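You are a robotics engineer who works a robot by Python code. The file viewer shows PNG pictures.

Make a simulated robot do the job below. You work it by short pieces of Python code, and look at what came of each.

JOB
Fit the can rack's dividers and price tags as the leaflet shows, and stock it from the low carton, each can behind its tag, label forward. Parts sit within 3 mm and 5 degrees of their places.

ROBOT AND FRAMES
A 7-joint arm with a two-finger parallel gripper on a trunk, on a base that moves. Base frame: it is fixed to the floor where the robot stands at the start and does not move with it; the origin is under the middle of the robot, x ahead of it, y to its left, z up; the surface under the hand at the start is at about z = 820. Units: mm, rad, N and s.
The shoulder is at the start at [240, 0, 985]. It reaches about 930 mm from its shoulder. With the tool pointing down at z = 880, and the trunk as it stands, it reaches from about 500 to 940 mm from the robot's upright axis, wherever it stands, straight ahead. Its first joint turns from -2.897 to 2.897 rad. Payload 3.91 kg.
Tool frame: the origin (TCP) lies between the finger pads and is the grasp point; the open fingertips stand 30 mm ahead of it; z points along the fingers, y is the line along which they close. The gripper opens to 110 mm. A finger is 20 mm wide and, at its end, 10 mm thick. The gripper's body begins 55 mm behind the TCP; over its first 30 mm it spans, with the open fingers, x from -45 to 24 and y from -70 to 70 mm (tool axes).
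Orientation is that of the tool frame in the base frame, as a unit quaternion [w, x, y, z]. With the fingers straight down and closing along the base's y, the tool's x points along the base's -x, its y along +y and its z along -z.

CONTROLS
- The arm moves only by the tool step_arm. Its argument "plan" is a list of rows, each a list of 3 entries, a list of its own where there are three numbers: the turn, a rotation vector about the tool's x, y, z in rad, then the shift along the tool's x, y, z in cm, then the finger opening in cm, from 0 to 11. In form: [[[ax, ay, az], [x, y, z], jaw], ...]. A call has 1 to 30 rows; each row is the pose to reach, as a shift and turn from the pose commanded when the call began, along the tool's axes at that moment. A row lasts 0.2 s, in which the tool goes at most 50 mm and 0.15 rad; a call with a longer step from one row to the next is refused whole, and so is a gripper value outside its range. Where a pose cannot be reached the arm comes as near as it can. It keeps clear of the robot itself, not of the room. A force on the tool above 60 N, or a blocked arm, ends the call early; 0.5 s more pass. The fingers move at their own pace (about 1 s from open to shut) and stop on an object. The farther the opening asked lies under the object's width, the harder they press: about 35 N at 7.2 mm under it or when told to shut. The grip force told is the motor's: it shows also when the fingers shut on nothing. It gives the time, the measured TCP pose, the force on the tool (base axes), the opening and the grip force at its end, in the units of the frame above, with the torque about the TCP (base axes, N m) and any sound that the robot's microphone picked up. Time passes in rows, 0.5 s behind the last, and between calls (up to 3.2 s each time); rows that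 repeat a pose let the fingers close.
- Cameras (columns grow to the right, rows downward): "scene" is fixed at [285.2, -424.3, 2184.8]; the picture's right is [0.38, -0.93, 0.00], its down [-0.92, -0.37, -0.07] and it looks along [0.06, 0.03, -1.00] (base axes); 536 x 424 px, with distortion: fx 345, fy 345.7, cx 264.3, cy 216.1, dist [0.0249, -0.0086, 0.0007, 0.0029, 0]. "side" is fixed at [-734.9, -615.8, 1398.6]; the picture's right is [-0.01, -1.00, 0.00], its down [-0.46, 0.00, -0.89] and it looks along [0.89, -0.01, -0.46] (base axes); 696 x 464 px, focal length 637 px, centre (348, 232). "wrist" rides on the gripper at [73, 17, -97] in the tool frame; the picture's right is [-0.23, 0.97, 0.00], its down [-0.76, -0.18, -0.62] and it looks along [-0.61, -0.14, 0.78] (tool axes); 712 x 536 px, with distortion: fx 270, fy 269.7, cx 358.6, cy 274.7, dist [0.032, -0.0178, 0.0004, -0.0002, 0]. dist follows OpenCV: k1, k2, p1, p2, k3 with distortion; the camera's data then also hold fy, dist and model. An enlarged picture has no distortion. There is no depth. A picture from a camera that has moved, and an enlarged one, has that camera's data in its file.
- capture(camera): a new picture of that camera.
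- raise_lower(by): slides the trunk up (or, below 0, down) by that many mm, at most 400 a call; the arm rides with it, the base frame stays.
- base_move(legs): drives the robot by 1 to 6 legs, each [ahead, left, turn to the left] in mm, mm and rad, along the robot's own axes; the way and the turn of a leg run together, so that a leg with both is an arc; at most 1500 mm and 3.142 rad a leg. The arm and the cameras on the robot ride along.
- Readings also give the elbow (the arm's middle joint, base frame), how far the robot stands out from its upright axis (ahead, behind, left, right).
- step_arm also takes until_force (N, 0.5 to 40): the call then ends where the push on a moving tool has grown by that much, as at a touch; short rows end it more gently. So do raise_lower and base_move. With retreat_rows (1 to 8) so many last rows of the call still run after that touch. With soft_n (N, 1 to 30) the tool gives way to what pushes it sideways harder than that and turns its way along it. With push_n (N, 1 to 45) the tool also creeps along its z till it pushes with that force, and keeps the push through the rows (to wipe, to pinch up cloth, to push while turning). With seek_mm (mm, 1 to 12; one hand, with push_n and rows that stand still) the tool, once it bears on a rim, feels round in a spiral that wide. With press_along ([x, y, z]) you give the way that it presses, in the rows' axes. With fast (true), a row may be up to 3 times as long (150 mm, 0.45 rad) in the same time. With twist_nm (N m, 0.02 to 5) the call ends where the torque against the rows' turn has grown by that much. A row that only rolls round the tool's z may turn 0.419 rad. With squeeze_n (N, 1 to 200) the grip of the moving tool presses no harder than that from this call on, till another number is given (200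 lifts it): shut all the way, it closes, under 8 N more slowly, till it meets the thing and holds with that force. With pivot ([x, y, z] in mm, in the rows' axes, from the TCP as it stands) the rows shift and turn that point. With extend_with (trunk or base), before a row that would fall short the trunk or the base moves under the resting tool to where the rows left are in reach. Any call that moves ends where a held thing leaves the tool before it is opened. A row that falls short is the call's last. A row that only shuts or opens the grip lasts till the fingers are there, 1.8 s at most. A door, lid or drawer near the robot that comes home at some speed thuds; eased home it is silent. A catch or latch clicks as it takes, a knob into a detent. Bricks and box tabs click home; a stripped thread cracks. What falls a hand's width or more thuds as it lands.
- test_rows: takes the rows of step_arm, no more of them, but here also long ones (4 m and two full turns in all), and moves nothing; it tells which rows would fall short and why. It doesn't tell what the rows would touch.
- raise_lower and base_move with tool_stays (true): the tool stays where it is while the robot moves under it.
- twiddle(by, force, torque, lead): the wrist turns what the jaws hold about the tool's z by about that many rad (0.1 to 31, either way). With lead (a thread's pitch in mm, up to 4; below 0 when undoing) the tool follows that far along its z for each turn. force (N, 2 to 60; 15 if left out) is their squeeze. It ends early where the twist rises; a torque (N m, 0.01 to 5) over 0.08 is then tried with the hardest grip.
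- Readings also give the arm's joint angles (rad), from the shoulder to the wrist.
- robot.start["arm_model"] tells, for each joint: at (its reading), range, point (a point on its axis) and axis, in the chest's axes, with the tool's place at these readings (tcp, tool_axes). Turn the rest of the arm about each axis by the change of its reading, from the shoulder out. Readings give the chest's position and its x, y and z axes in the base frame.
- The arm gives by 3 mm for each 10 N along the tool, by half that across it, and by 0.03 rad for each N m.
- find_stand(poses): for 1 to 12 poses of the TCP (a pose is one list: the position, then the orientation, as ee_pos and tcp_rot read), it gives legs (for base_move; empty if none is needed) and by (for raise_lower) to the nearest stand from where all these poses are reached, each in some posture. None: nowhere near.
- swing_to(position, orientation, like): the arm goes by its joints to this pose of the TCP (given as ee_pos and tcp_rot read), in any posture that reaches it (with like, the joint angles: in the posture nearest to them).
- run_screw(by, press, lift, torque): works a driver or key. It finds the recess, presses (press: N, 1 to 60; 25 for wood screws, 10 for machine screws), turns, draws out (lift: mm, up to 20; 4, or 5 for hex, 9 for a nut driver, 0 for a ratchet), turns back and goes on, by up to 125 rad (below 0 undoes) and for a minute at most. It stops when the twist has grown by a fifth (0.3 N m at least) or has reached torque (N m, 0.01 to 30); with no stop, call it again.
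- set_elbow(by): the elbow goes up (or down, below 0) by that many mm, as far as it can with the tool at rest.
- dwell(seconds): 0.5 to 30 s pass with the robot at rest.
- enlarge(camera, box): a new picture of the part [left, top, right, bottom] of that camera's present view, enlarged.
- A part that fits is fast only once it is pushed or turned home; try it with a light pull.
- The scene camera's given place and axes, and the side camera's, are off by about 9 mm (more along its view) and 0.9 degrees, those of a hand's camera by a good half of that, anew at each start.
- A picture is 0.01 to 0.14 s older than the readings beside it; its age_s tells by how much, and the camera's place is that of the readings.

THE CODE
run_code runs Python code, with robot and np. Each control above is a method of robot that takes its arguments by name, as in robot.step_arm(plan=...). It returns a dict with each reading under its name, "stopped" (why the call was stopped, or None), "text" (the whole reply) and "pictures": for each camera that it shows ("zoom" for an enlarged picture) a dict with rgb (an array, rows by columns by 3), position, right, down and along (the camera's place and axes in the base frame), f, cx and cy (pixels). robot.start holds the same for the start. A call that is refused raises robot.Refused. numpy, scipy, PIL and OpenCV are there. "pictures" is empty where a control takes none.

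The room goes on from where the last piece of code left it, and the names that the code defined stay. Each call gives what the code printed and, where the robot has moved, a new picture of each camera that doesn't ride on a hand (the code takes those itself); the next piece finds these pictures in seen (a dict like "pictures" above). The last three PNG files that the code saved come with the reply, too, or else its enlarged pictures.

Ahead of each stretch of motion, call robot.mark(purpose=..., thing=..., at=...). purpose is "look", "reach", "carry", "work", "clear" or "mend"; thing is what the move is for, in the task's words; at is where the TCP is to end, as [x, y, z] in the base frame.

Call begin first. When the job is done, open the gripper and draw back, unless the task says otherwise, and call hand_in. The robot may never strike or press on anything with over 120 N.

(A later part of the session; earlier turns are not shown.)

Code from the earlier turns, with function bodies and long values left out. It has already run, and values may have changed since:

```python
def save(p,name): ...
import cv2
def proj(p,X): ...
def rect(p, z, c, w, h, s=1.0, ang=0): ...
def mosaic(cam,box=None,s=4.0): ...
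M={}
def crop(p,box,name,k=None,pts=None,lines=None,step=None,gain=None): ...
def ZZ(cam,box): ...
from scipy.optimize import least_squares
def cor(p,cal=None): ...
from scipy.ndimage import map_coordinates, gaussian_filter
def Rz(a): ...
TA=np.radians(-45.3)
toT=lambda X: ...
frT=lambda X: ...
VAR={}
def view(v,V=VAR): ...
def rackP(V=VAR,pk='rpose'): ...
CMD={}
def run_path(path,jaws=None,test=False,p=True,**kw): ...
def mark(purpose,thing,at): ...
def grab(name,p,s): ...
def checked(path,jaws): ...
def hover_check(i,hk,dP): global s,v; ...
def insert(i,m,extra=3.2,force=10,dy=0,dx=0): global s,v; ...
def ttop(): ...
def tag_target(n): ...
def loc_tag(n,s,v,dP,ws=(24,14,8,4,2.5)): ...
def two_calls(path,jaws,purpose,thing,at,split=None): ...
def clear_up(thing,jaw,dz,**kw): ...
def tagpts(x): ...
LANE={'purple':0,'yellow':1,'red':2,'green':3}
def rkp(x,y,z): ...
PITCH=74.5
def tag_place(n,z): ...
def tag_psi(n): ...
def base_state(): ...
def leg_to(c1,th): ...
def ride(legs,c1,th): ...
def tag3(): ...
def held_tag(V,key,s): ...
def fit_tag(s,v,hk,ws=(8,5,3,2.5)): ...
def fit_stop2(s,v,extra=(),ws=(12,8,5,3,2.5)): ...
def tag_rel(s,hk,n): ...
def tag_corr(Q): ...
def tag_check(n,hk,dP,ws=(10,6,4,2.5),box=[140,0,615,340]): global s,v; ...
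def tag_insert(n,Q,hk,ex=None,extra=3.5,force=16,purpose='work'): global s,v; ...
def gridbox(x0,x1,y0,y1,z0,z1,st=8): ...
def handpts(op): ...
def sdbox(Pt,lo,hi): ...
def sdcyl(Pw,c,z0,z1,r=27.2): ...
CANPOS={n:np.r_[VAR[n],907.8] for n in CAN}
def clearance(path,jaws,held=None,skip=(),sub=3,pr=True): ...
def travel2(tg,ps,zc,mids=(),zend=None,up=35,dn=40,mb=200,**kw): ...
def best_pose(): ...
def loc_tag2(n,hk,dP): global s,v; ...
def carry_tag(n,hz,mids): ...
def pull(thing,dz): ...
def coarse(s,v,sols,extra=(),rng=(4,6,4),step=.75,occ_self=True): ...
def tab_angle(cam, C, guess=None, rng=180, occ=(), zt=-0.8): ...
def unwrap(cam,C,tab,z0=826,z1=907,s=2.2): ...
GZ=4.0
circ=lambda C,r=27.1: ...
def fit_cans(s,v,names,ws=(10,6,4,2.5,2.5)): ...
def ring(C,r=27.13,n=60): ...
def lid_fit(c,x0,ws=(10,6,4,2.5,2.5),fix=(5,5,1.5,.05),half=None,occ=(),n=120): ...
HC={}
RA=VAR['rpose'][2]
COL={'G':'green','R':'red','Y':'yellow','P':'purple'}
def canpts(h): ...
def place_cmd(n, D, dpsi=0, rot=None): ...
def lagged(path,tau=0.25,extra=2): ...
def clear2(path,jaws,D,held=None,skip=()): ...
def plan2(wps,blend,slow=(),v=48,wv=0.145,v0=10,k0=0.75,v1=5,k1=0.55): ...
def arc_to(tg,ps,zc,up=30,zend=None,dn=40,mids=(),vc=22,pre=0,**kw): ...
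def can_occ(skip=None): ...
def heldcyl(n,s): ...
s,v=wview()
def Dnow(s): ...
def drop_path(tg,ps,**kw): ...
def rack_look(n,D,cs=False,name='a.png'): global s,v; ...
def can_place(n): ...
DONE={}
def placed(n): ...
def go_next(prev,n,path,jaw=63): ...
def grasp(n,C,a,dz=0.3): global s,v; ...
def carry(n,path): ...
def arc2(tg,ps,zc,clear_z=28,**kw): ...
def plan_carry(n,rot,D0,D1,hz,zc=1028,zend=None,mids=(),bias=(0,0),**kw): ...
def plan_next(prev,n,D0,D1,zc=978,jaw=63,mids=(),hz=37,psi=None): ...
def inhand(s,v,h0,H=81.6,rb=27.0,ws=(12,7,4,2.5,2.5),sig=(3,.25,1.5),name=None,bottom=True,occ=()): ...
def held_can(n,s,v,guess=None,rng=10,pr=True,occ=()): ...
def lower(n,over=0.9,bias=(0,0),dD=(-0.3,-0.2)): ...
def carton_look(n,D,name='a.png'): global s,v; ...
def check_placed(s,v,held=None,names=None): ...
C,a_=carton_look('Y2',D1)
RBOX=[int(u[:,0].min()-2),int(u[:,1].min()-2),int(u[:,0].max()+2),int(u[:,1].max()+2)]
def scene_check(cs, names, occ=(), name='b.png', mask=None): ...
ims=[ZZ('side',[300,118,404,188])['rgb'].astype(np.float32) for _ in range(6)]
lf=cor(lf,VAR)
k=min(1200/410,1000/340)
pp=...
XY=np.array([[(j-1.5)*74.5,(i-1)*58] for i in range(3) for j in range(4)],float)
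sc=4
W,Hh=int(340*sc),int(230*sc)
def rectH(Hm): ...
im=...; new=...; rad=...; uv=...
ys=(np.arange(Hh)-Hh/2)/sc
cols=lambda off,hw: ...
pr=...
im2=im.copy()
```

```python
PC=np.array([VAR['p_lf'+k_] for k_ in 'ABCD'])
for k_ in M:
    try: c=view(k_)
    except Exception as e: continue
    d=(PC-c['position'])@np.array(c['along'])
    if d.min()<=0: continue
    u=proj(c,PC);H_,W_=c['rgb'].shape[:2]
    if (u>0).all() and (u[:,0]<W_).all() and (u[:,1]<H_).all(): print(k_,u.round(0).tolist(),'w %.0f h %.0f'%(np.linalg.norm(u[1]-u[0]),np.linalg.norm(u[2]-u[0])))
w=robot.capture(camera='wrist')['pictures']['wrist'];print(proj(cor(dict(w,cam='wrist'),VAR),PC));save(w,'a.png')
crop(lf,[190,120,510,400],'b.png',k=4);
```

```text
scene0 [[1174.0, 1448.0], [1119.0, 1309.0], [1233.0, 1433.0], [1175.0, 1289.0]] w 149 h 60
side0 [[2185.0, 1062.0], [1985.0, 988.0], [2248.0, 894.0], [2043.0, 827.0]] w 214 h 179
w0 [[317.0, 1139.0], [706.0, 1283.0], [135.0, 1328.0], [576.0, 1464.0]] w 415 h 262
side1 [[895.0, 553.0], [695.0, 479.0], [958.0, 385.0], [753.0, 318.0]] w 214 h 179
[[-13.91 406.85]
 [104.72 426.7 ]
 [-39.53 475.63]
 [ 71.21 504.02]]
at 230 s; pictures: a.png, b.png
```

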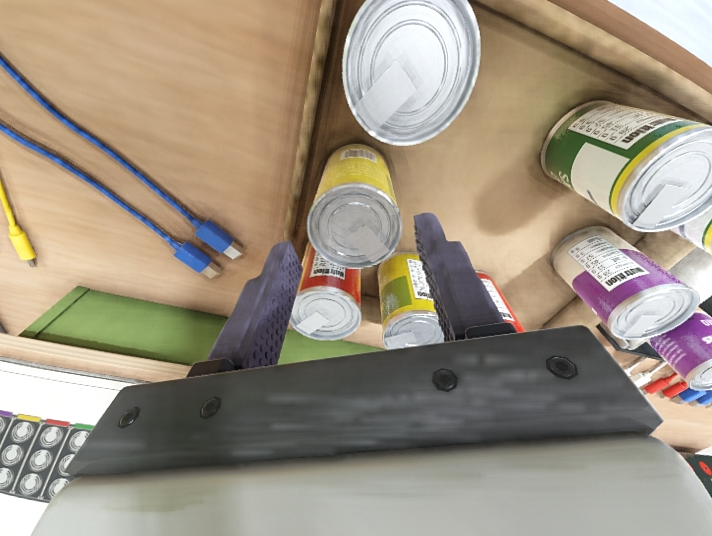

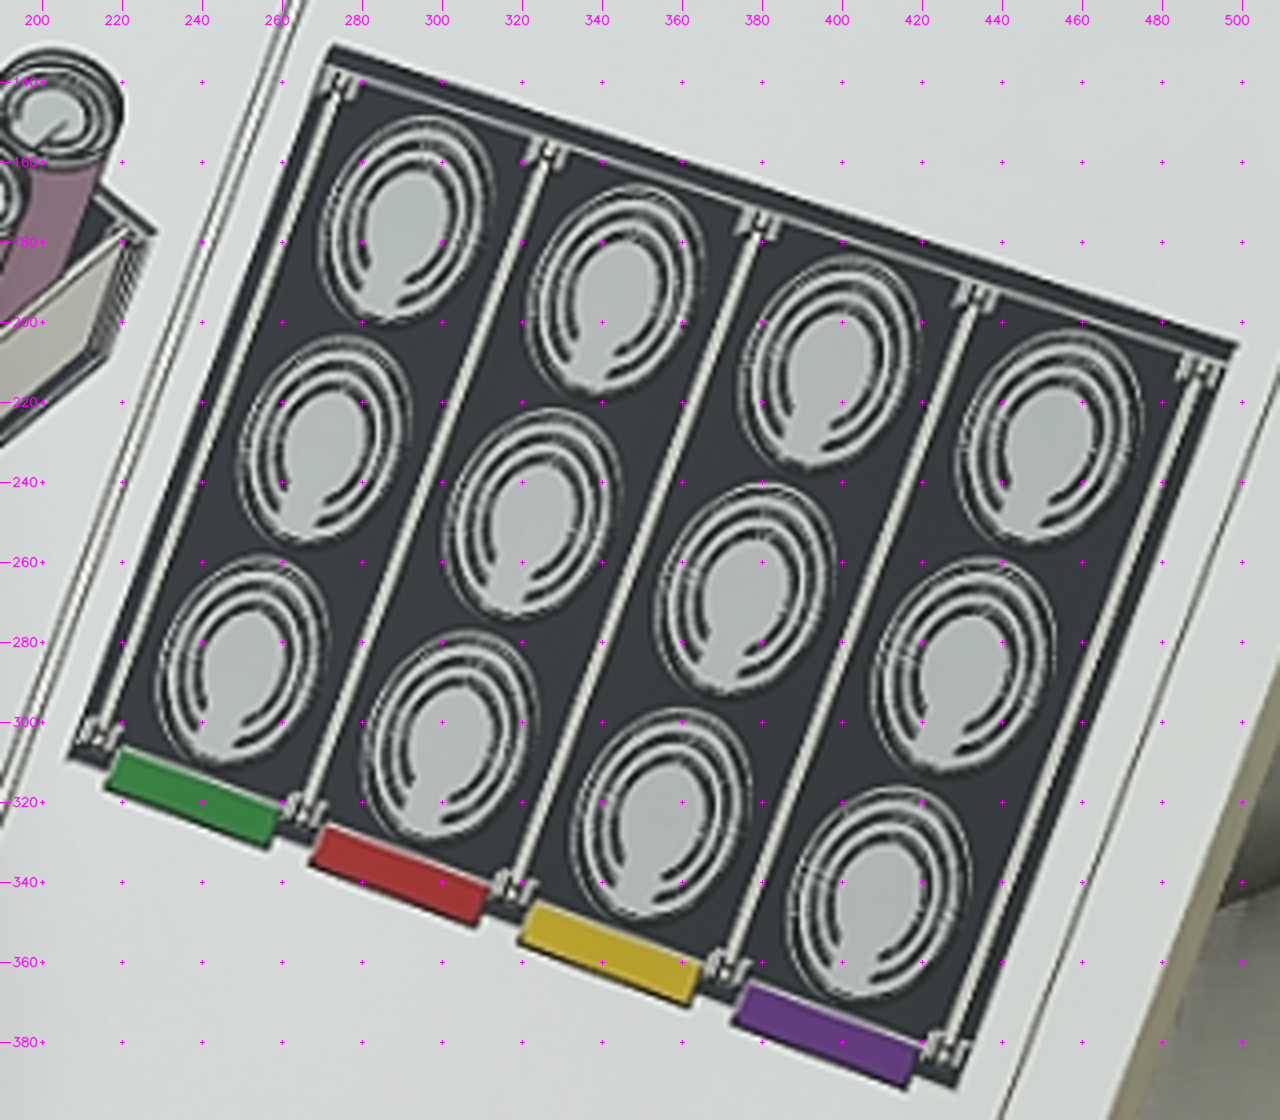

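```python
zs=[ZZ('wrist',[0,400,104,520]) for _ in range(4)];z0=dict(zs[0]);z0['rgb']=np.mean([z['rgb'].astype(float) for z in zs],0).astype(np.uint8);print(z0['rgb'].shape,z0['f'])
zs=[ZZ('wrist',[0,410,112,494]) for _ in range(4)];z1=dict(zs[0]);z1['rgb']=np.mean([z['rgb'].astype(float) for z in zs],0).astype(np.uint8);print(z1['rgb'].shape,z1['f'])
wl=grab('wl54',mosaic('wrist',[0,400,118,520],6),s);print(wl['rgb'].shape,wl['f'])
def leafrect(c,sc=12,w=110,h=80,pc=None):
    pc=PC if pc is None else pc
    ex=(pc[0]-pc[1]+pc[2]-pc[3]);ex/=np.linalg.norm(ex);ey=pc[0]-pc[2]+pc[1]-pc[3];ey-=ex*(ey@ex);ey/=np.linalg.norm(ey)
    jj,ii=np.meshgrid(np.arange(int(w*sc)),np.arange(int(h*sc)));X=pc.mean(0)+((jj-w*sc/2)/sc)[...,None]*ex+((ii-h*sc/2)/sc)[...,None]*ey
    u=proj(c,X.reshape(-1,3)).reshape(*jj.shape,2).astype(np.float32);return cv2.remap(c['rgb'],u[...,0],u[...,1],cv2.INTER_CUBIC)
save(leafrect(wl),'a.png');save(leafrect(view('w0')),'b.png');save(leafrect(lf),'c.png')
```

```text
(539, 712, 3) 1068.5
(539, 712, 3) 1490.1
(716, 736, 3) 1382.45
at 230 s; pictures: a.png, b.png, c.png
```

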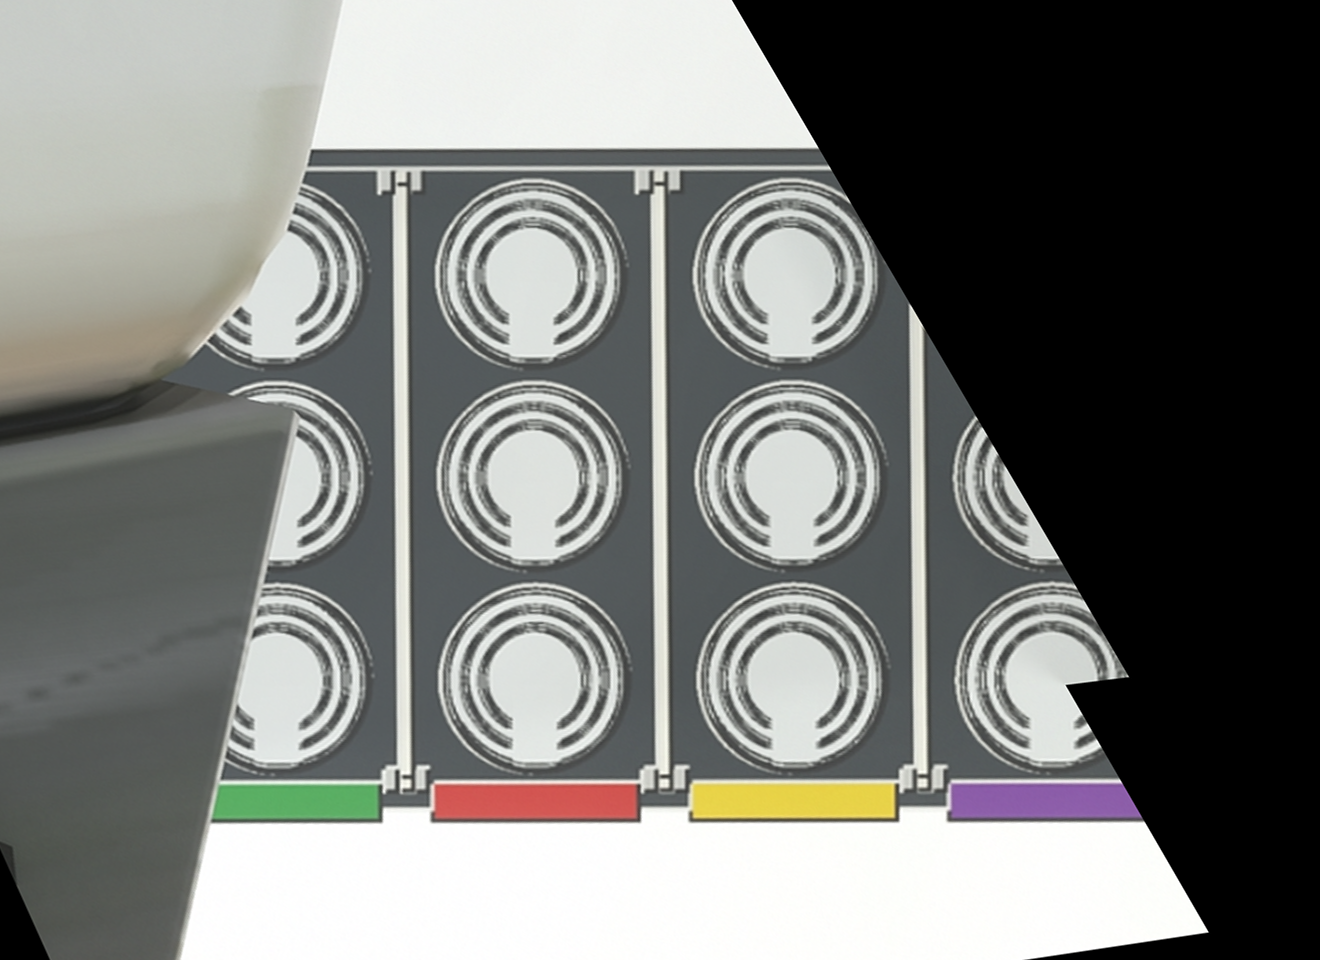

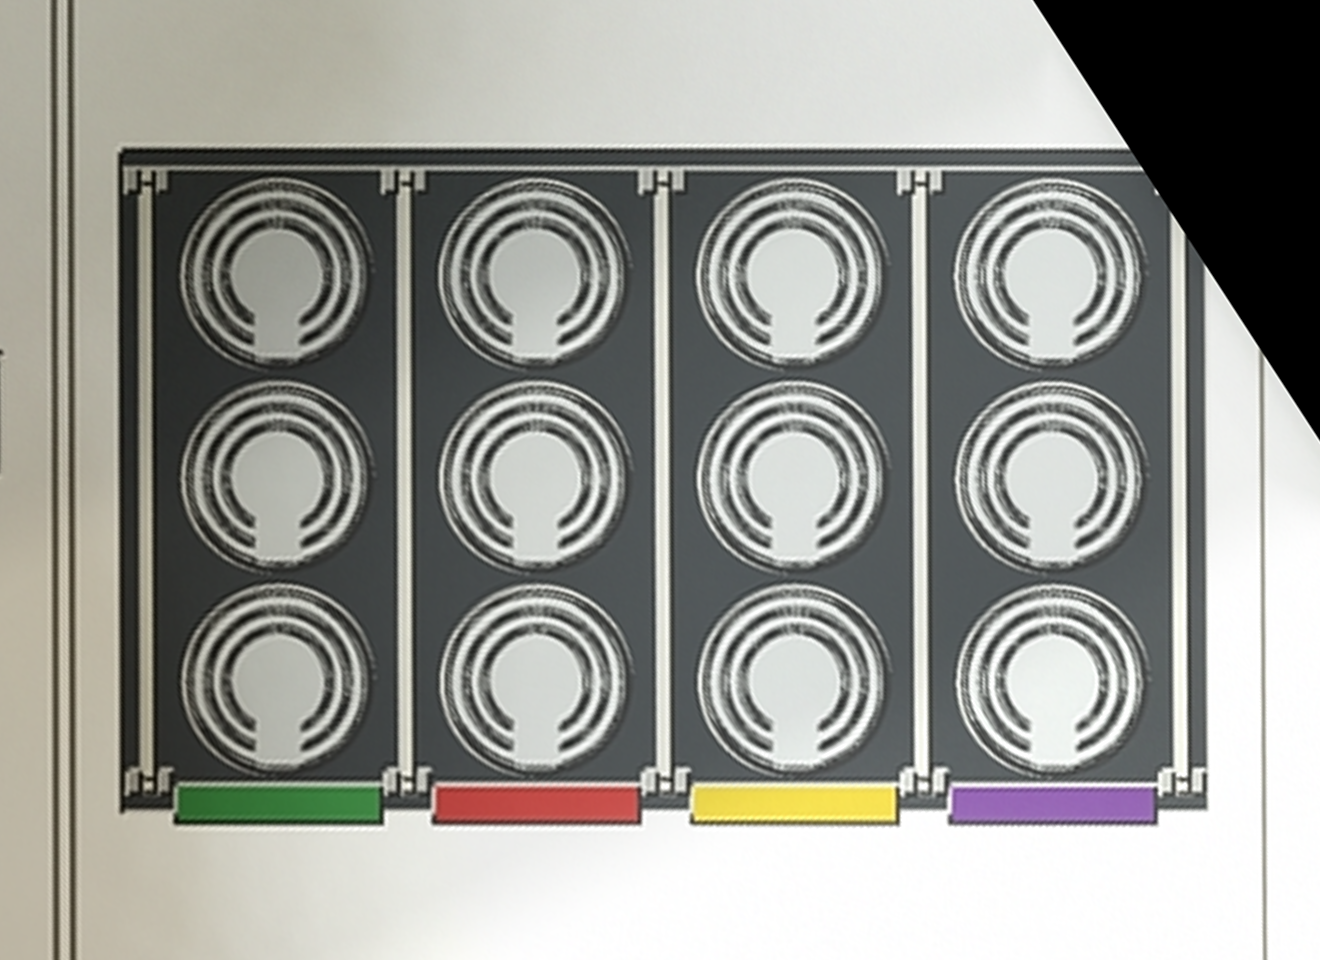

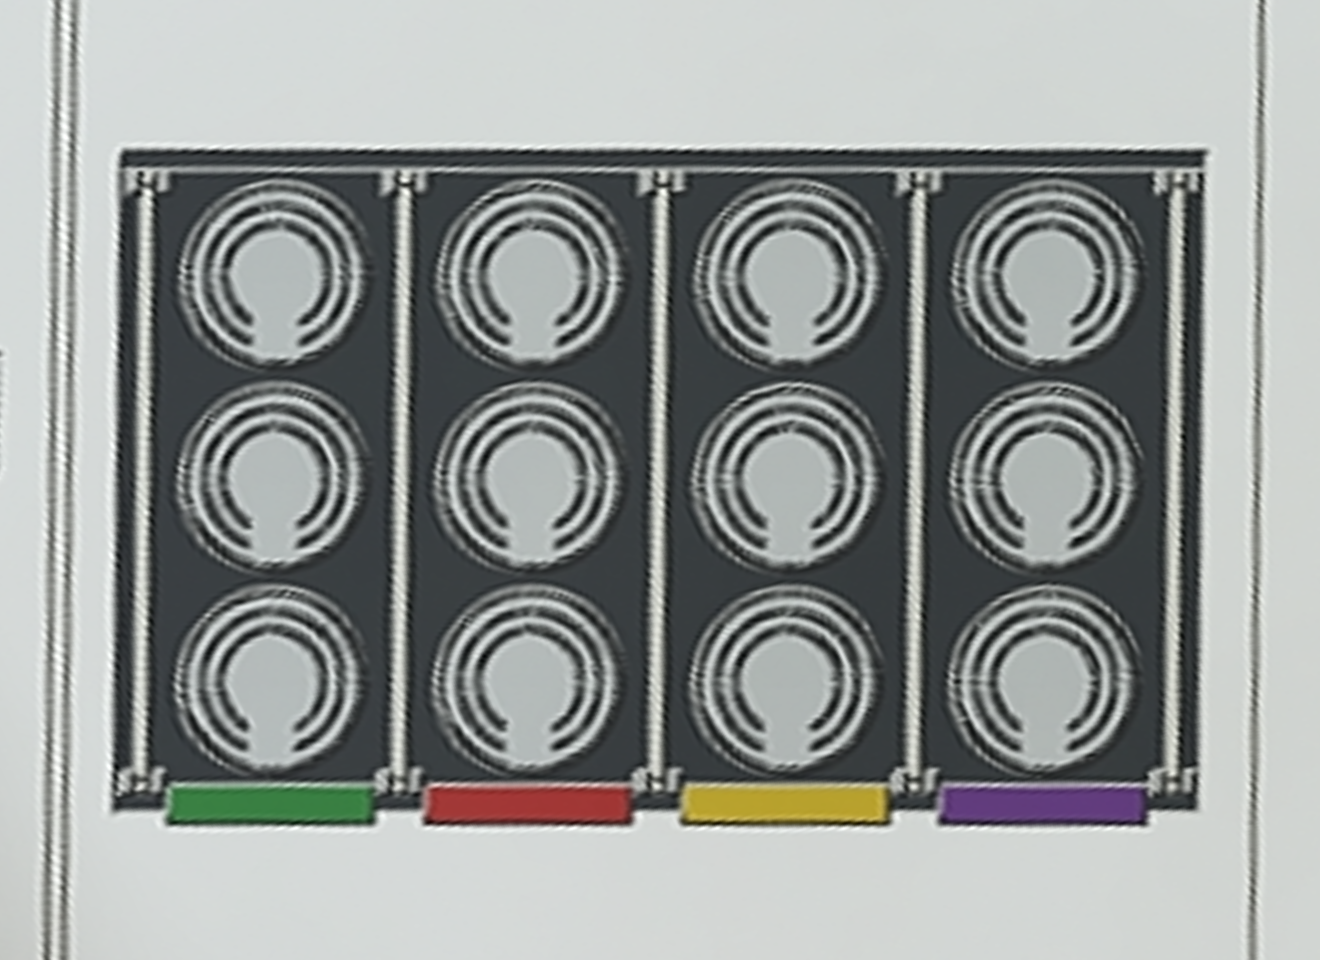

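```python
def ringcentre(g,c0,k):
    # centre that makes the two beads most nearly round (tab sector and its mirror left out)
    a=np.radians(np.r_[np.arange(-55,56,3),np.arange(125,236,3),np.arange(-122,-57,3)]);r_=np.arange(10.5,23.5,.15)*k
    def f(p):
        pr=map_coordinates(g,[p[1]+np.sin(a)[:,None]*r_*(1+p[2]/100),p[0]+np.cos(a)[:,None]*r_],order=1);return (pr-pr.mean(0)).ravel()
    return least_squares(f,[c0[0],c0[1],0],diff_step=None,x_scale=[1,1,1]).x
def analyse(c,use):
    im=leafrect(c);g=gaussian_filter(im.astype(float).mean(2),1.6);XY=[];U=[];asp=[]
    for i,j in use:
        p=ringcentre(g,[277+258*j,274+202.5*i],3.46);U.append(p[:2]);asp.append(p[2]);XY.append([(j-1.5)*74.5,(i-1)*58.5])
    Hm,_=cv2.findHomography(np.array(XY),np.array(U));print('res',np.abs(cv2.perspectiveTransform(np.array(XY)[None],Hm)[0]-U).max(),'aspect %',np.mean(asp),np.array(U)[:6].ravel())
    sc=8;W,Hh=340*sc,230*sc;jj,ii=np.meshgrid(np.arange(W),np.arange(Hh));Pp=np.stack([(jj-W/2)/sc,(ii-Hh/2)/sc],-1).astype(np.float32)
    u=cv2.perspectiveTransform(Pp.reshape(1,-1,2),Hm).reshape(Hh,W,2);R_=cv2.remap(im,u[...,0],u[...,1],cv2.INTER_CUBIC).astype(float)
    def prof(xs,hw): return np.mean([R_[:,int(W/2+(x-hw)*sc):int(W/2+(x+hw)*sc)].min(2).mean(1) for x in xs],0)
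    def pk(p,y,sg,w=1.6,n0=None):
        n0=len(p)/2;p=gaussian_filter(p,1.5)*sg;i0=int(n0+(y-w)*sc);i=i0+np.argmax(p[i0:i0+int(2*w*sc)]);return round((i+.5*(p[i-1]-p[i+1])/(p[i-1]-2*p[i]+p[i+1])-n0)/sc,2)
    side=prof([-37.25-20,-37.25+20,37.25-20,37.25+20],3);dv=prof([0,-74.5*0],.6)
    G=R_.mean(2);side_m=np.mean([G[:,int(W/2+(x-3)*sc):int(W/2+(x+3)*sc)].mean(1) for x in(-57,-17,17,57)],0)
    print('back inner line',pk(side,-89,1),'tag inner line',pk(side,88.3,1),'tag outer line',pk(side_m,99.5,-1),'back outer',pk(np.gradient(side),-94,-1),'divider chamfers',pk(dv,-84.6,-1),pk(dv,87,-1))
    cen=prof([-37.25,37.25],3);print('lid tops',[pk(cen,y-27,1) for y in(-58.5,0,58.5)])
    hp=np.mean([G[int(Hh/2+(y-3)*sc):int(Hh/2+(y+3)*sc)].mean(0) for y in(-58.5,0,58.5)],0);print('lid lefts',[pk(hp,x-27,1)-x for x in(-37.25,37.25)])
    hp=np.mean([G[int(Hh/2+(y-3)*sc):int(Hh/2+(y+3)*sc)].mean(0) for y in(-29,29)],0)
    print('divider edges',[(pk(np.gradient(hp),x-2.5,1)-x,pk(np.gradient(hp),x+1.5,-1)-x) for x in(-74.5,0,74.5)])
    return R_.astype(np.uint8)
R1_=analyse(wl,[(0,1),(1,1),(2,1),(0,2),(1,2),(2,2)])
R2_=analyse(view('w0'),[(i,j) for j in range(4) for i in range(3)])
save(R1_[:700,700:2000],'a.png');save(R1_[-700:,700:2000],'b.png')
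```

```text
res 0.028561096963642285 aspect % -0.14027871437805223 [531.37 274.39 533.02 476.5  534.66 678.85 789.38 274.   791.24 476.05 793.09 678.46]
back inner line -89.34 tag inner line 88.12 tag outer line 99.19 back outer -94.99 divider chamfers -84.84 86.62
lid tops [np.float64(-85.74), np.float64(-27.19), np.float64(31.31)]
lid lefts [np.float64(-27.230000000000004), np.float64(-27.310000000000002)]
divider edges [(np.float64(-2.730000000000004), np.float64(1.2999999999999972)), (np.float64(-2.82), np.float64(1.18)), (np.float64(-2.8700000000000045), np.float64(1.0799999999999983))]
res 0.06733610135330537 aspect % 0.3865913321920886 [276.81 274.56 277.4  477.45 278.06 680.62 534.72 274.71 535.5  477.63 536.25 680.84]
back inner line -89.37 tag inner line 88.19 tag outer line 99.1 back outer -95.05 divider chamfers -84.83 86.68
lid tops [np.float64(-85.81), np.float64(-27.29), np.float64(31.31)]
lid lefts [np.float64(-27.230000000000004), np.float64(-27.3)]
divider edges [(np.float64(-2.730000000000004), np.float64(1.2399999999999949)), (np.float64(-2.82), np.float64(1.2)), (np.float64(-2.8799999999999955), np.float64(1.1099999999999994))]
at 230 s; pictures: a.png, b.png
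```

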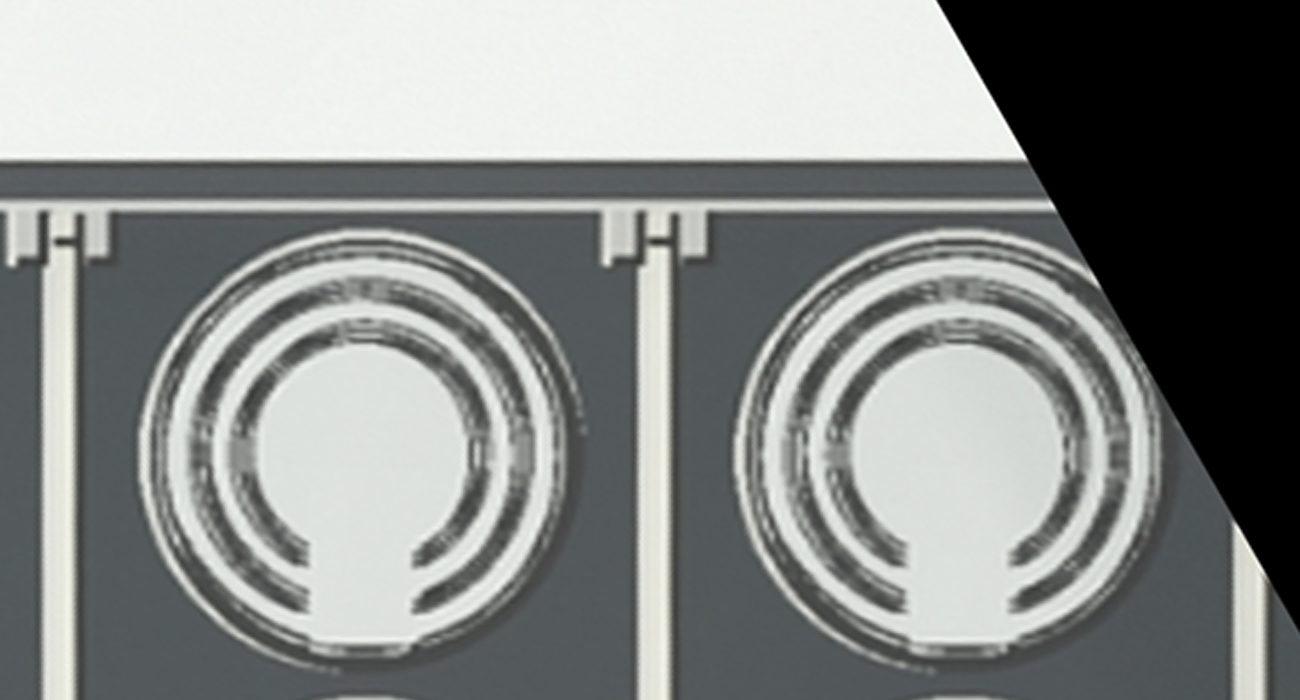

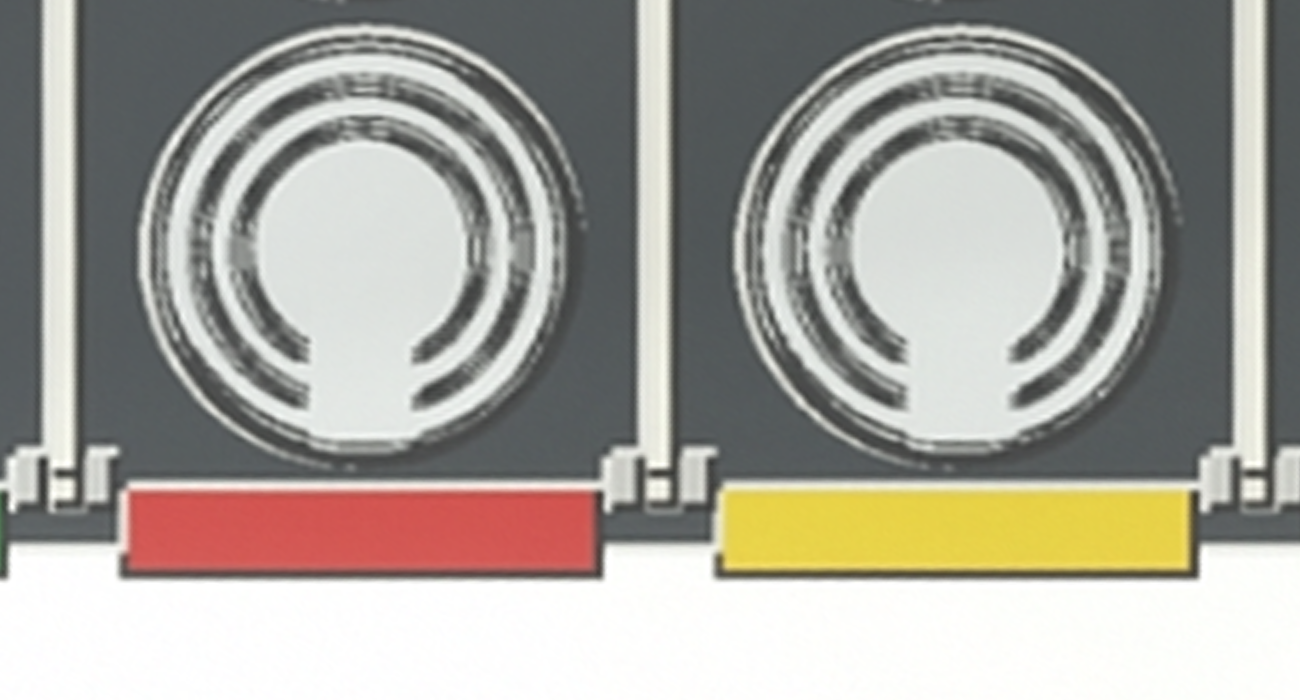

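```python
ROWX=[59.5,0.9,-57.7]
def avg_mosaic(cam,box,n=3,sc=6):
    ms=[mosaic(cam,box,sc) for _ in range(n)];m=dict(ms[0]);m['rgb']=np.mean([x['rgb'].astype(float) for x in ms],0).astype(np.uint8);return m
def rk_img(c,z,x0,y0,w,h,sc=8): return rect(c,z,rkp(x0,y0,0),w,h,sc,RA).astype(float)   # up=+x, right=-y
def lid_centre(c,n,sc=8,z=910.9):
    p=(CANPOS[n]-rkp(0,0,0))@Rz(RA);g=gaussian_filter(rk_img(c,z-1.5,p[0],p[1],70,70,sc).mean(2),2.0);g=g-gaussian_filter(g,12)
    a=np.radians(np.r_[np.arange(-50,51,3),np.arange(130,231,3),np.arange(-127,-52,3)]);r_=np.arange(10.5,22,.15)*sc
    def f(q):
        pr=map_coordinates(g,[q[1]+np.sin(a)[:,None]*r_,q[0]+np.cos(a)[:,None]*r_],order=1);return (pr-pr.mean(0)).ravel()
    q=least_squares(f,[35.*sc,35.*sc]).x;return np.array([p[0]+35-q[1]/sc,p[1]+35-q[0]/sc])
def edge1(p,u,u0,sg,w=1.5):
    g=np.gradient(gaussian_filter(p,2))*sg;m=np.where(np.abs(u-u0)<w)[0];i=m[np.argmax(g[m])];return u[i]+(u[1]-u[0])*.5*(g[i-1]-g[i+1])/(g[i-1]-2*g[i]+g[i+1])
cs=grab('sc'+s,avg_mosaic('scene',RBOX),s);sc=8
for n in['G3','R1','Y1','P3']:
    y0=(LANE[COL[n[0]]]-1.5)*PITCH;L=lid_centre(cs,n);x,e,k=lid_fit(cs,np.r_[CANPOS[n][:2],910.9,27.13],ws=(5,3,2,1.5),fix=(5,5,.02,1),half='far');x2=(x[:3]-rkp(0,0,0))@Rz(RA)
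    im=rk_img(cs,870.3,93,y0,50,20,sc);pr=np.median(im.mean(2),1);u=93+10-np.arange(len(pr))/sc
    print(n,'beads',L-[0,y0],'rim',x2[:2]-[0,y0],'r %.2f'%x[3],'back wall outer %.2f'%edge1(pr,u,95.3,-1),'inner %.2f %.2f'%(edge1(pr,u,90.45,-1),edge1(pr,u,90.45,1)))
    if n=='R1': print(np.c_[u,pr][::4].T)
for j in range(5):
    y0=(2-j)*PITCH;im=rk_img(cs,872.5,22 if j<3 else 84,y0,16,10 if j<3 else 3,sc);pr=np.median(im.mean(2),0);u=8-np.arange(len(pr))/sc
    print('divider',j,'left edge %.2f'%edge1(pr,u,2,1,2),'right edge %.2f'%edge1(pr,u,-2,-1,2))
save(rect(cs,870.3,rkp(62,0,0),330,90,4,RA),'a.png')
```

```text
G3 beads [56.63 -0.22] rim [57.6  -2.02] r 27.33 back wall outer 94.96 inner 92.19 90.57
R1 beads [56.53  1.16] rim [58.07 -0.02] r 27.14 back wall outer 94.99 inner 88.30 90.76
[[103.   102.5  102.   101.5  101.   100.5  100.    99.5   99.    98.5   98.    97.5   97.    96.5   96.    95.5   95.    94.5   94.    93.5   93.    92.5
   92.    91.5   91.    90.5   90.    89.5   89.    88.5   88.    87.5   87.    86.5   86.    85.5   85.    84.5   84.    83.5 ]
 [ 56.    54.67  53.    51.    48.33  45.67  44.    44.    44.    44.67  44.67  45.    44.    42.33  52.    58.5   49.33  39.67  40.    41.33  41.67  41.67
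   39.33  32.    33.33  47.    49.33  40.83  29.67  14.33   5.83   9.67  13.    18.    18.    16.5   30.17  49.    59.83  62.5 ]]
Y1 beads [57.78 -1.07] rim [58.86 -2.62] r 27.17 back wall outer 95.25 inner 88.92 90.90
P3 beads [57.18  2.17] rim [57.88  0.26] r 27.15 back wall outer 95.54 inner 88.93 91.08
divider 0 left edge 1.57 right edge -2.38
divider 1 left edge 2.01 right edge -1.99
divider 2 left edge 1.35 right edge -2.53
divider 3 left edge 4.21 right edge -2.61
divider 4 left edge 1.21 right edge -2.11
at 230 s; pictures: a.png
```

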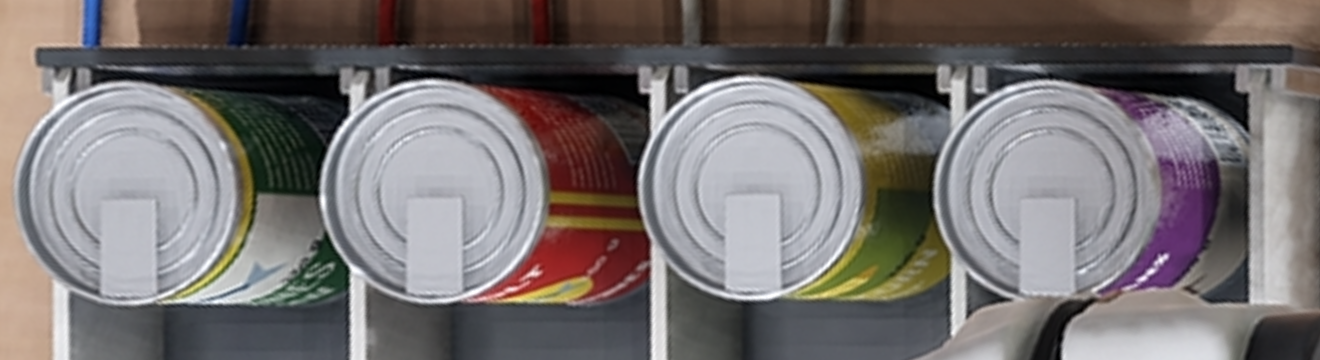

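```python
for m,p in dict(G3=(57.8,-1.2),R1=(58.05,.5),Y1=(58.7,-2.1),P3=(57.5,.7)).items():
    CANPOS[m]=rkp(p[0],(LANE[COL[m[0]]]-1.5)*PITCH+p[1],910.9)
print(toT(C-CANPOS['Y2']),np.degrees(a_-TA))
D=grasp('Y2',C,a_)
def plan_carry2(n,rot,D0,D1,hz=4,zc=1022,zend=1005,bias=(-4,0),mids=(),vc2=20,dn=35):
    tg,ps=place_cmd(n,D1,rot=rot);hov=tg+Rz(RA)@[bias[0],bias[1],hz];dp=ps-CMD['psi'];p0=CMD['P'];ps0=CMD['psi']
    wps=[(np.r_[p0[:2],zc],ps0)]+[(np.r_[frT([*m_,0])[:2],zc],ps0) for m_ in mids]+[(np.r_[hov[:2],zend],ps0),(hov,ps0)]
    for vv in np.arange(48,10,-1.):
        path=plan2(wps,[(25,60)]+[200]*len(mids)+[(70,dn)],slow=[(1,22),(2+len(mids),vc2)],v=vv,v1=5,k1=.6)
        i0=int(np.argmax(path[:,2]-p0[2]>28))+1;i1=len(path)-int(np.argmax(path[::-1,2]-hov[2]>34))+1
        w=np.ones(i1-i0);w[0]=.7;w[-1]=.4
        if abs(dp)/w.sum()<=0.148: break
    path[i0:i1,3]+=dp*np.cumsum(w)/w.sum();path[i1:,3]=ps
    print(len(path),'rows to',toT(hov),'psiT %.1f'%np.degrees(ps-TA),'v',vv)
    m=clear2(path,52.4,D0,held=canpts(HC[n]['h']),skip=(n,));m2=clear2(path,52.4,D1,held=canpts(HC[n]['h']),skip=[k_ for k_ in CANPOS if k_ not in DONE]);checked(path,0);return path,min(m,m2)
D1=frT([-2.2,-4.6,0])
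path,m_=plan_carry2('Y2',122.5,D,D1)
print(np.c_[toT(path[:,:3]),np.degrees(path[:,3]-TA)])
```

```text
[-0.03  0.02 -0.  ] 57.531962932928565
clear {'Y2': (4.2, 1.3), 'P1': (26.4, 4.0), 'R3': (26.4, 4.0), 'Y3': (64.8, 4.0), 'G2': (90.0, 4.0)} 
 lag  {'Y2': (4.2, 2.7), 'P1': (26.7, 6.0), 'R3': (26.7, 6.0), 'Y3': (65.1, 6.0), 'G2': (91.2, 6.0)}
t 232.5 stop None T [508.3   36.11 911.6 ] psiT -150.33 tilt [0.36 0.07] F_T [ 0.   -0.42 -0.1 ] tq_T [ 0.01  0.01 -0.02] open 52.1 grip 28.0 
   q [-0.12  1.67  1.6   2.    1.49  1.5   1.13] elbowT [ 444.83  393.93 1137.9 ] chestT [  20.82  210.26 1102.2 ] {}
   err_T [-0.69 -3.81  3.29] dpsi -0.33
    ["joints allow a turn about the tool's z of: [1.745, -4.189]"]
   cam-ee_T [-1.24 -0.57  0.94] drot [ 0.18 -0.03 -0.04] fk-ee_T [-0.6   0.19 -1.05]
true-cmd [-2.35 -4.38  3.09] rot [-0.01  0.01  0.01] sd [0.11 0.11 0.16]
Y2 in hand [0.59 0.21 2.9 ] res 0.29 n [50, 40] tab-psi -152.4 tabT 57.3 score 3.0 [0.38 6.9  1.25]
20 rows to [486.13 463.46 918.06] psiT -27.5 v 40.0
clear {'Y1': (7.6, 16.0), 'divs': (7.9, 17.3), 'P3': (15.0, 13.7), 'R3': (21.3, 0.0), 'P1': (21.4, 0.0)} 
 lag  {'divs': (2.2, 18.3), 'Y1': (7.5, 19.0), 'P3': (13.0, 15.3), 'R3': (21.3, 0.0), 'P2': (21.3, 12.7)}
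clear {'Y1': (7.5, 16.0), 'divs': (8.1, 17.0), 'P3': (12.0, 13.7), 'R1': (26.4, 20.0), 'G3': (86.3, 20.0)} 
 lag  {'divs': (1.6, 18.3), 'Y1': (7.4, 19.7), 'P3': (10.4, 15.3), 'R1': (27.5, 22.0), 'G3': (88.2, 22.0)}
[[ 508.99   39.92  922.23 -150.  ]
 [ 508.99   39.92  950.63 -150.  ]
 [ 508.99   39.92  987.98 -144.32]
 [ 508.56   47.83 1011.53 -136.21]
 [ 507.15   73.89 1019.11 -128.09]
 [ 505.12  111.54 1019.13 -119.98]
 [ 503.07  149.58 1017.6  -111.86]
 [ 501.01  187.62 1016.07 -103.75]
 [ 498.96  225.66 1014.54  -95.64]
 [ 496.91  263.7  1013.02  -87.52]
 [ 494.86  301.74 1011.49  -79.41]
 [ 492.8   339.78 1009.96  -71.29]
 [ 490.75  377.82 1008.44  -63.18]
 [ 488.85  413.08 1006.22  -55.07]
 [ 487.63  435.7  1001.32  -46.95]
 [ 486.46  457.33  987.88  -38.84]
 [ 486.13  463.46  956.06  -30.72]
 [ 486.13  463.46  935.88  -27.48]
 [ 486.13  463.46  924.49  -27.48]
 [ 486.13  463.46  918.06  -27.48]]
at 233 s; pictures: scene, side, a.png
```

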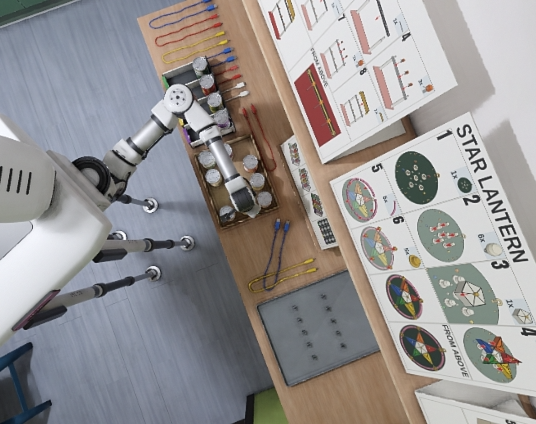

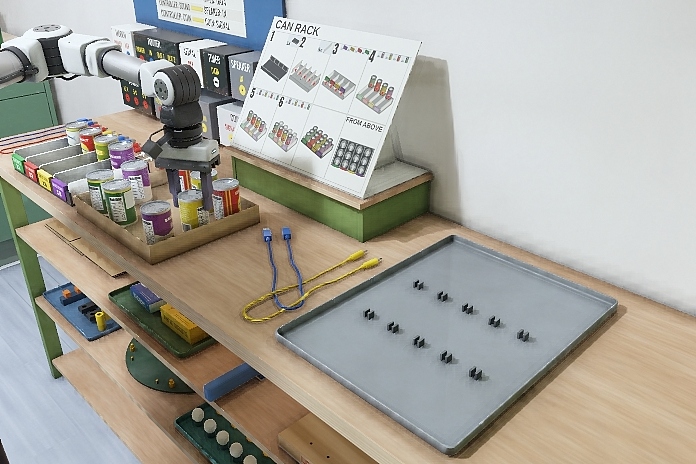

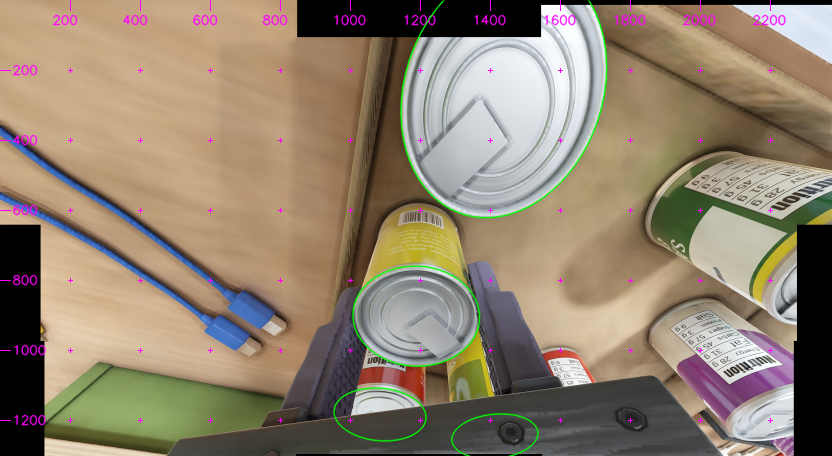

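```python
path,m_=plan_carry2('Y2',122.5,D,D1,hz=5,vc2=8,dn=25,zend=1002)
print(np.c_[toT(path[-9:,:3]),np.degrees(path[-9:,3]-TA)])
assert m_>4.5
r=carry('Y2',path)
rack_look('Y2',D1,cs=True,name='b.png');check_placed(s,v,'Y2')
```

```text
21 rows to [486.13 463.46 919.06] psiT -27.5 v 48.0
clear {'Y1': (7.6, 16.7), 'divs': (7.9, 18.3), 'P3': (12.9, 12.3), 'P2': (19.8, 10.0), 'R3': (21.3, 0.0)} 
 lag  {'divs': (5.2, 19.3), 'Y1': (7.6, 20.0), 'P3': (12.3, 14.0), 'P2': (19.4, 11.3), 'P1': (21.3, 4.3)}
clear {'Y1': (7.5, 16.7), 'divs': (8.1, 18.3), 'P3': (10.0, 12.3), 'R1': (26.7, 21.0), 'G3': (87.0, 21.0)} 
 lag  {'divs': (4.8, 19.3), 'Y1': (7.4, 19.7), 'P3': (9.4, 14.0), 'R1': (27.7, 23.0), 'G3': (88.9, 23.0)}
[[ 488.85  413.03 1003.81  -68.57]
 [ 488.1   426.93 1001.81  -60.96]
 [ 487.63  435.68  999.89  -53.35]
 [ 487.05  446.41  996.4   -45.74]
 [ 486.26  460.92  985.71  -38.13]
 [ 486.13  463.46  958.01  -30.52]
 [ 486.13  463.46  937.24  -27.48]
 [ 486.13  463.46  925.59  -27.48]
 [ 486.13  463.46  919.06  -27.48]]
t 237.2 stop None T [484.8  459.76 918.3 ] psiT -27.55 tilt [-0.28  0.2 ] F_T [ 0.14  0.42 -2.  ] tq_T [ 0.03  0.   -0.02] open 52.1 grip 28.1 
   q [-1.16  1.71  1.6   2.07  1.46  1.48 -0.02] elbowT [ 152.26  605.1  1152.4 ] chestT [  20.18  210.19 1101.8 ] {}
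   err_T [-1.33 -3.7  -0.76] dpsi -0.07
    ["joints allow a turn about the tool's z of: [2.967, -2.967]"]
   cam-ee_T [-0.11 -0.86  0.34] drot [ 0.06  0.06 -0.11] fk-ee_T [-0.59  1.15 -1.98]
Y2 in hand [0.61 0.2  2.91] res 0.24 n [50, 40] tab-psi -152.5 tabT 180.0 score 4.0 [0.37 6.71 1.14]
coarse [ 2.12  1.    1.   -1.    2.06  2.    1.   -1.  ] n 631
true-cmd [-1.23 -3.84 -1.44] rot [ 0.02 -0.08 -0.12] sd [0.14 0.12 0.15]
can - place (rack axes) [-3.    0.74  3.56] tab err -0.2
   G3 off [-1.59  0.94] res 0.47 n 61 tab 0.4 score 3.6
   R1 off [-1.37  1.91] res 0.24 n 68 tab -0.2 score 3.7
   Y1 off [-0.67 -1.59] res 0.18 n 83 tab 0.4 score 3.8
   P3 off [-1.76  0.89] res 0.09 n 56 tab 0.3 score 3.3
at 237 s; pictures: scene, side, b.png
```

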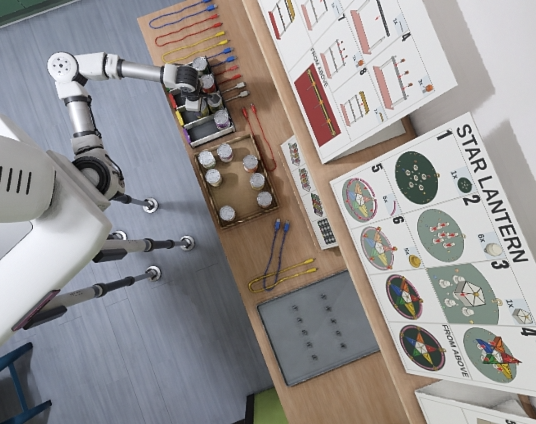

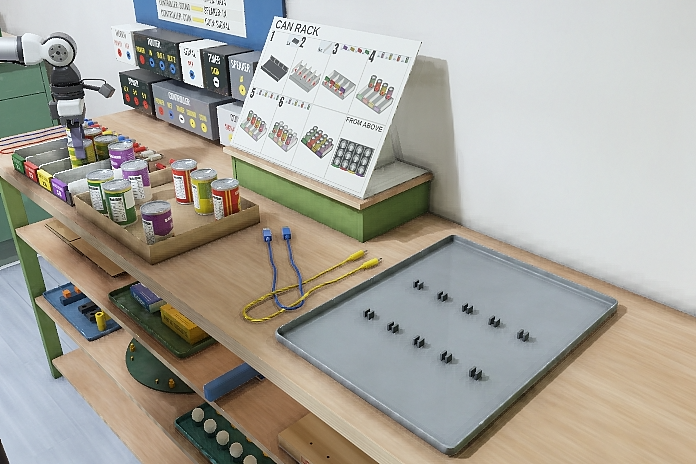

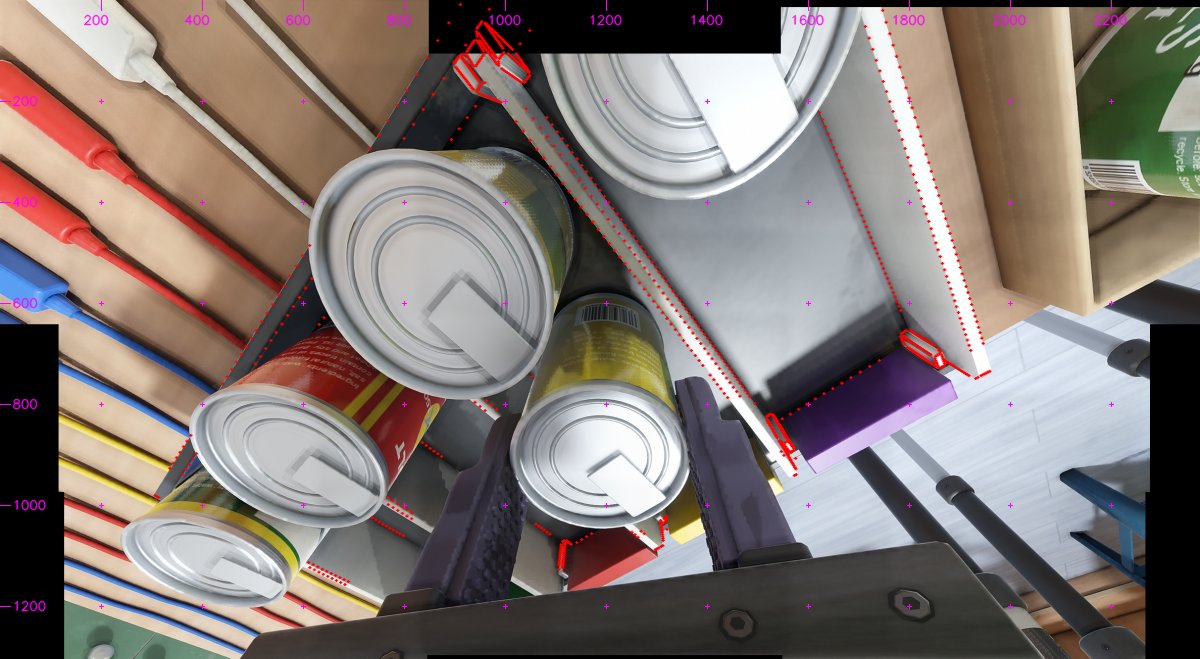

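```python
def settle(n,over=0.8,bias=(0,0),push=None):
    D,dps=Dnow(s);tg,ps=place_cmd(n,D,dps);tg=tg+Rz(RA)@[*bias,-over];p0=CMD['P'];print('move (rack axes)',(tg-p0)@Rz(RA),'turn %.2f'%np.degrees(ps-CMD['psi']))
    if push is not None:
        pp_=np.r_[(tg+Rz(RA)@[push,0,0])[:2],tg[2]+over+2.5];mark('mend',COL[n[0]]+' can',pp_+D)
        run_path(np.array([np.r_[(p0+pp_*2)/3,ps],np.r_[pp_,ps]]),0);p0=CMD['P']
    path=np.array([np.r_[tg[:2],p0[2]*.7+tg[2]*.3,ps],np.r_[tg[:2],p0[2]*.25+tg[2]*.75,ps],np.r_[tg,ps]])
    mark('carry',COL[n[0]]+' can',can_place(n)+[0,0,GZ]);r=run_path(path,0);rack_look(n,D);return r
r=settle('Y2',bias=(-0.2,0.2));check_placed(s,v,'Y2',['Y1','P3'])
```

```text
move (rack axes) [ 2.81 -0.56 -4.36] turn 0.19
t 238.0 stop None T [487.69 460.69 916.2 ] psiT -27.55 tilt [-0.28  0.2 ] F_T [ 1.21 -0.77  0.4 ] tq_T [ 0.01 -0.01  0.03] open 52.1 grip 28.2 
   q [-1.15  1.7   1.61  2.06  1.46  1.48 -0.02] elbowT [ 157.21  604.42 1150.2 ] chestT [  20.11  210.12 1101.9 ] {}
   err_T [-1.24 -2.21  1.5 ] dpsi -0.25
    ["joints allow a turn about the tool's z of: [2.967, -2.967]"]
   cam-ee_T [ 0.56 -2.27 -0.15] drot [-0.09  0.08 -0.12] fk-ee_T [-0.08 -1.41 -2.94]
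Y2 in hand [0.59 0.17 2.93] res 0.20 n [50, 38] tab-psi -152.4 tabT -180.0 score 4.0 [0.37 6.71 1.14]
true-cmd [-1.   -4.   -0.51] rot [-0.1   0.09  0.06] sd [0.13 0.13 0.17]
can - place (rack axes) [0.03 0.05 0.12] tab err 0.0
   Y1 off [-1.09 -1.45] res 0.14 n 82 tab 0.6 score 3.7
   P3 off [-1.91  1.65] res 0.10 n 60 tab 0.4 score 3.8
at 238 s; pictures: scene, side, a.png
```

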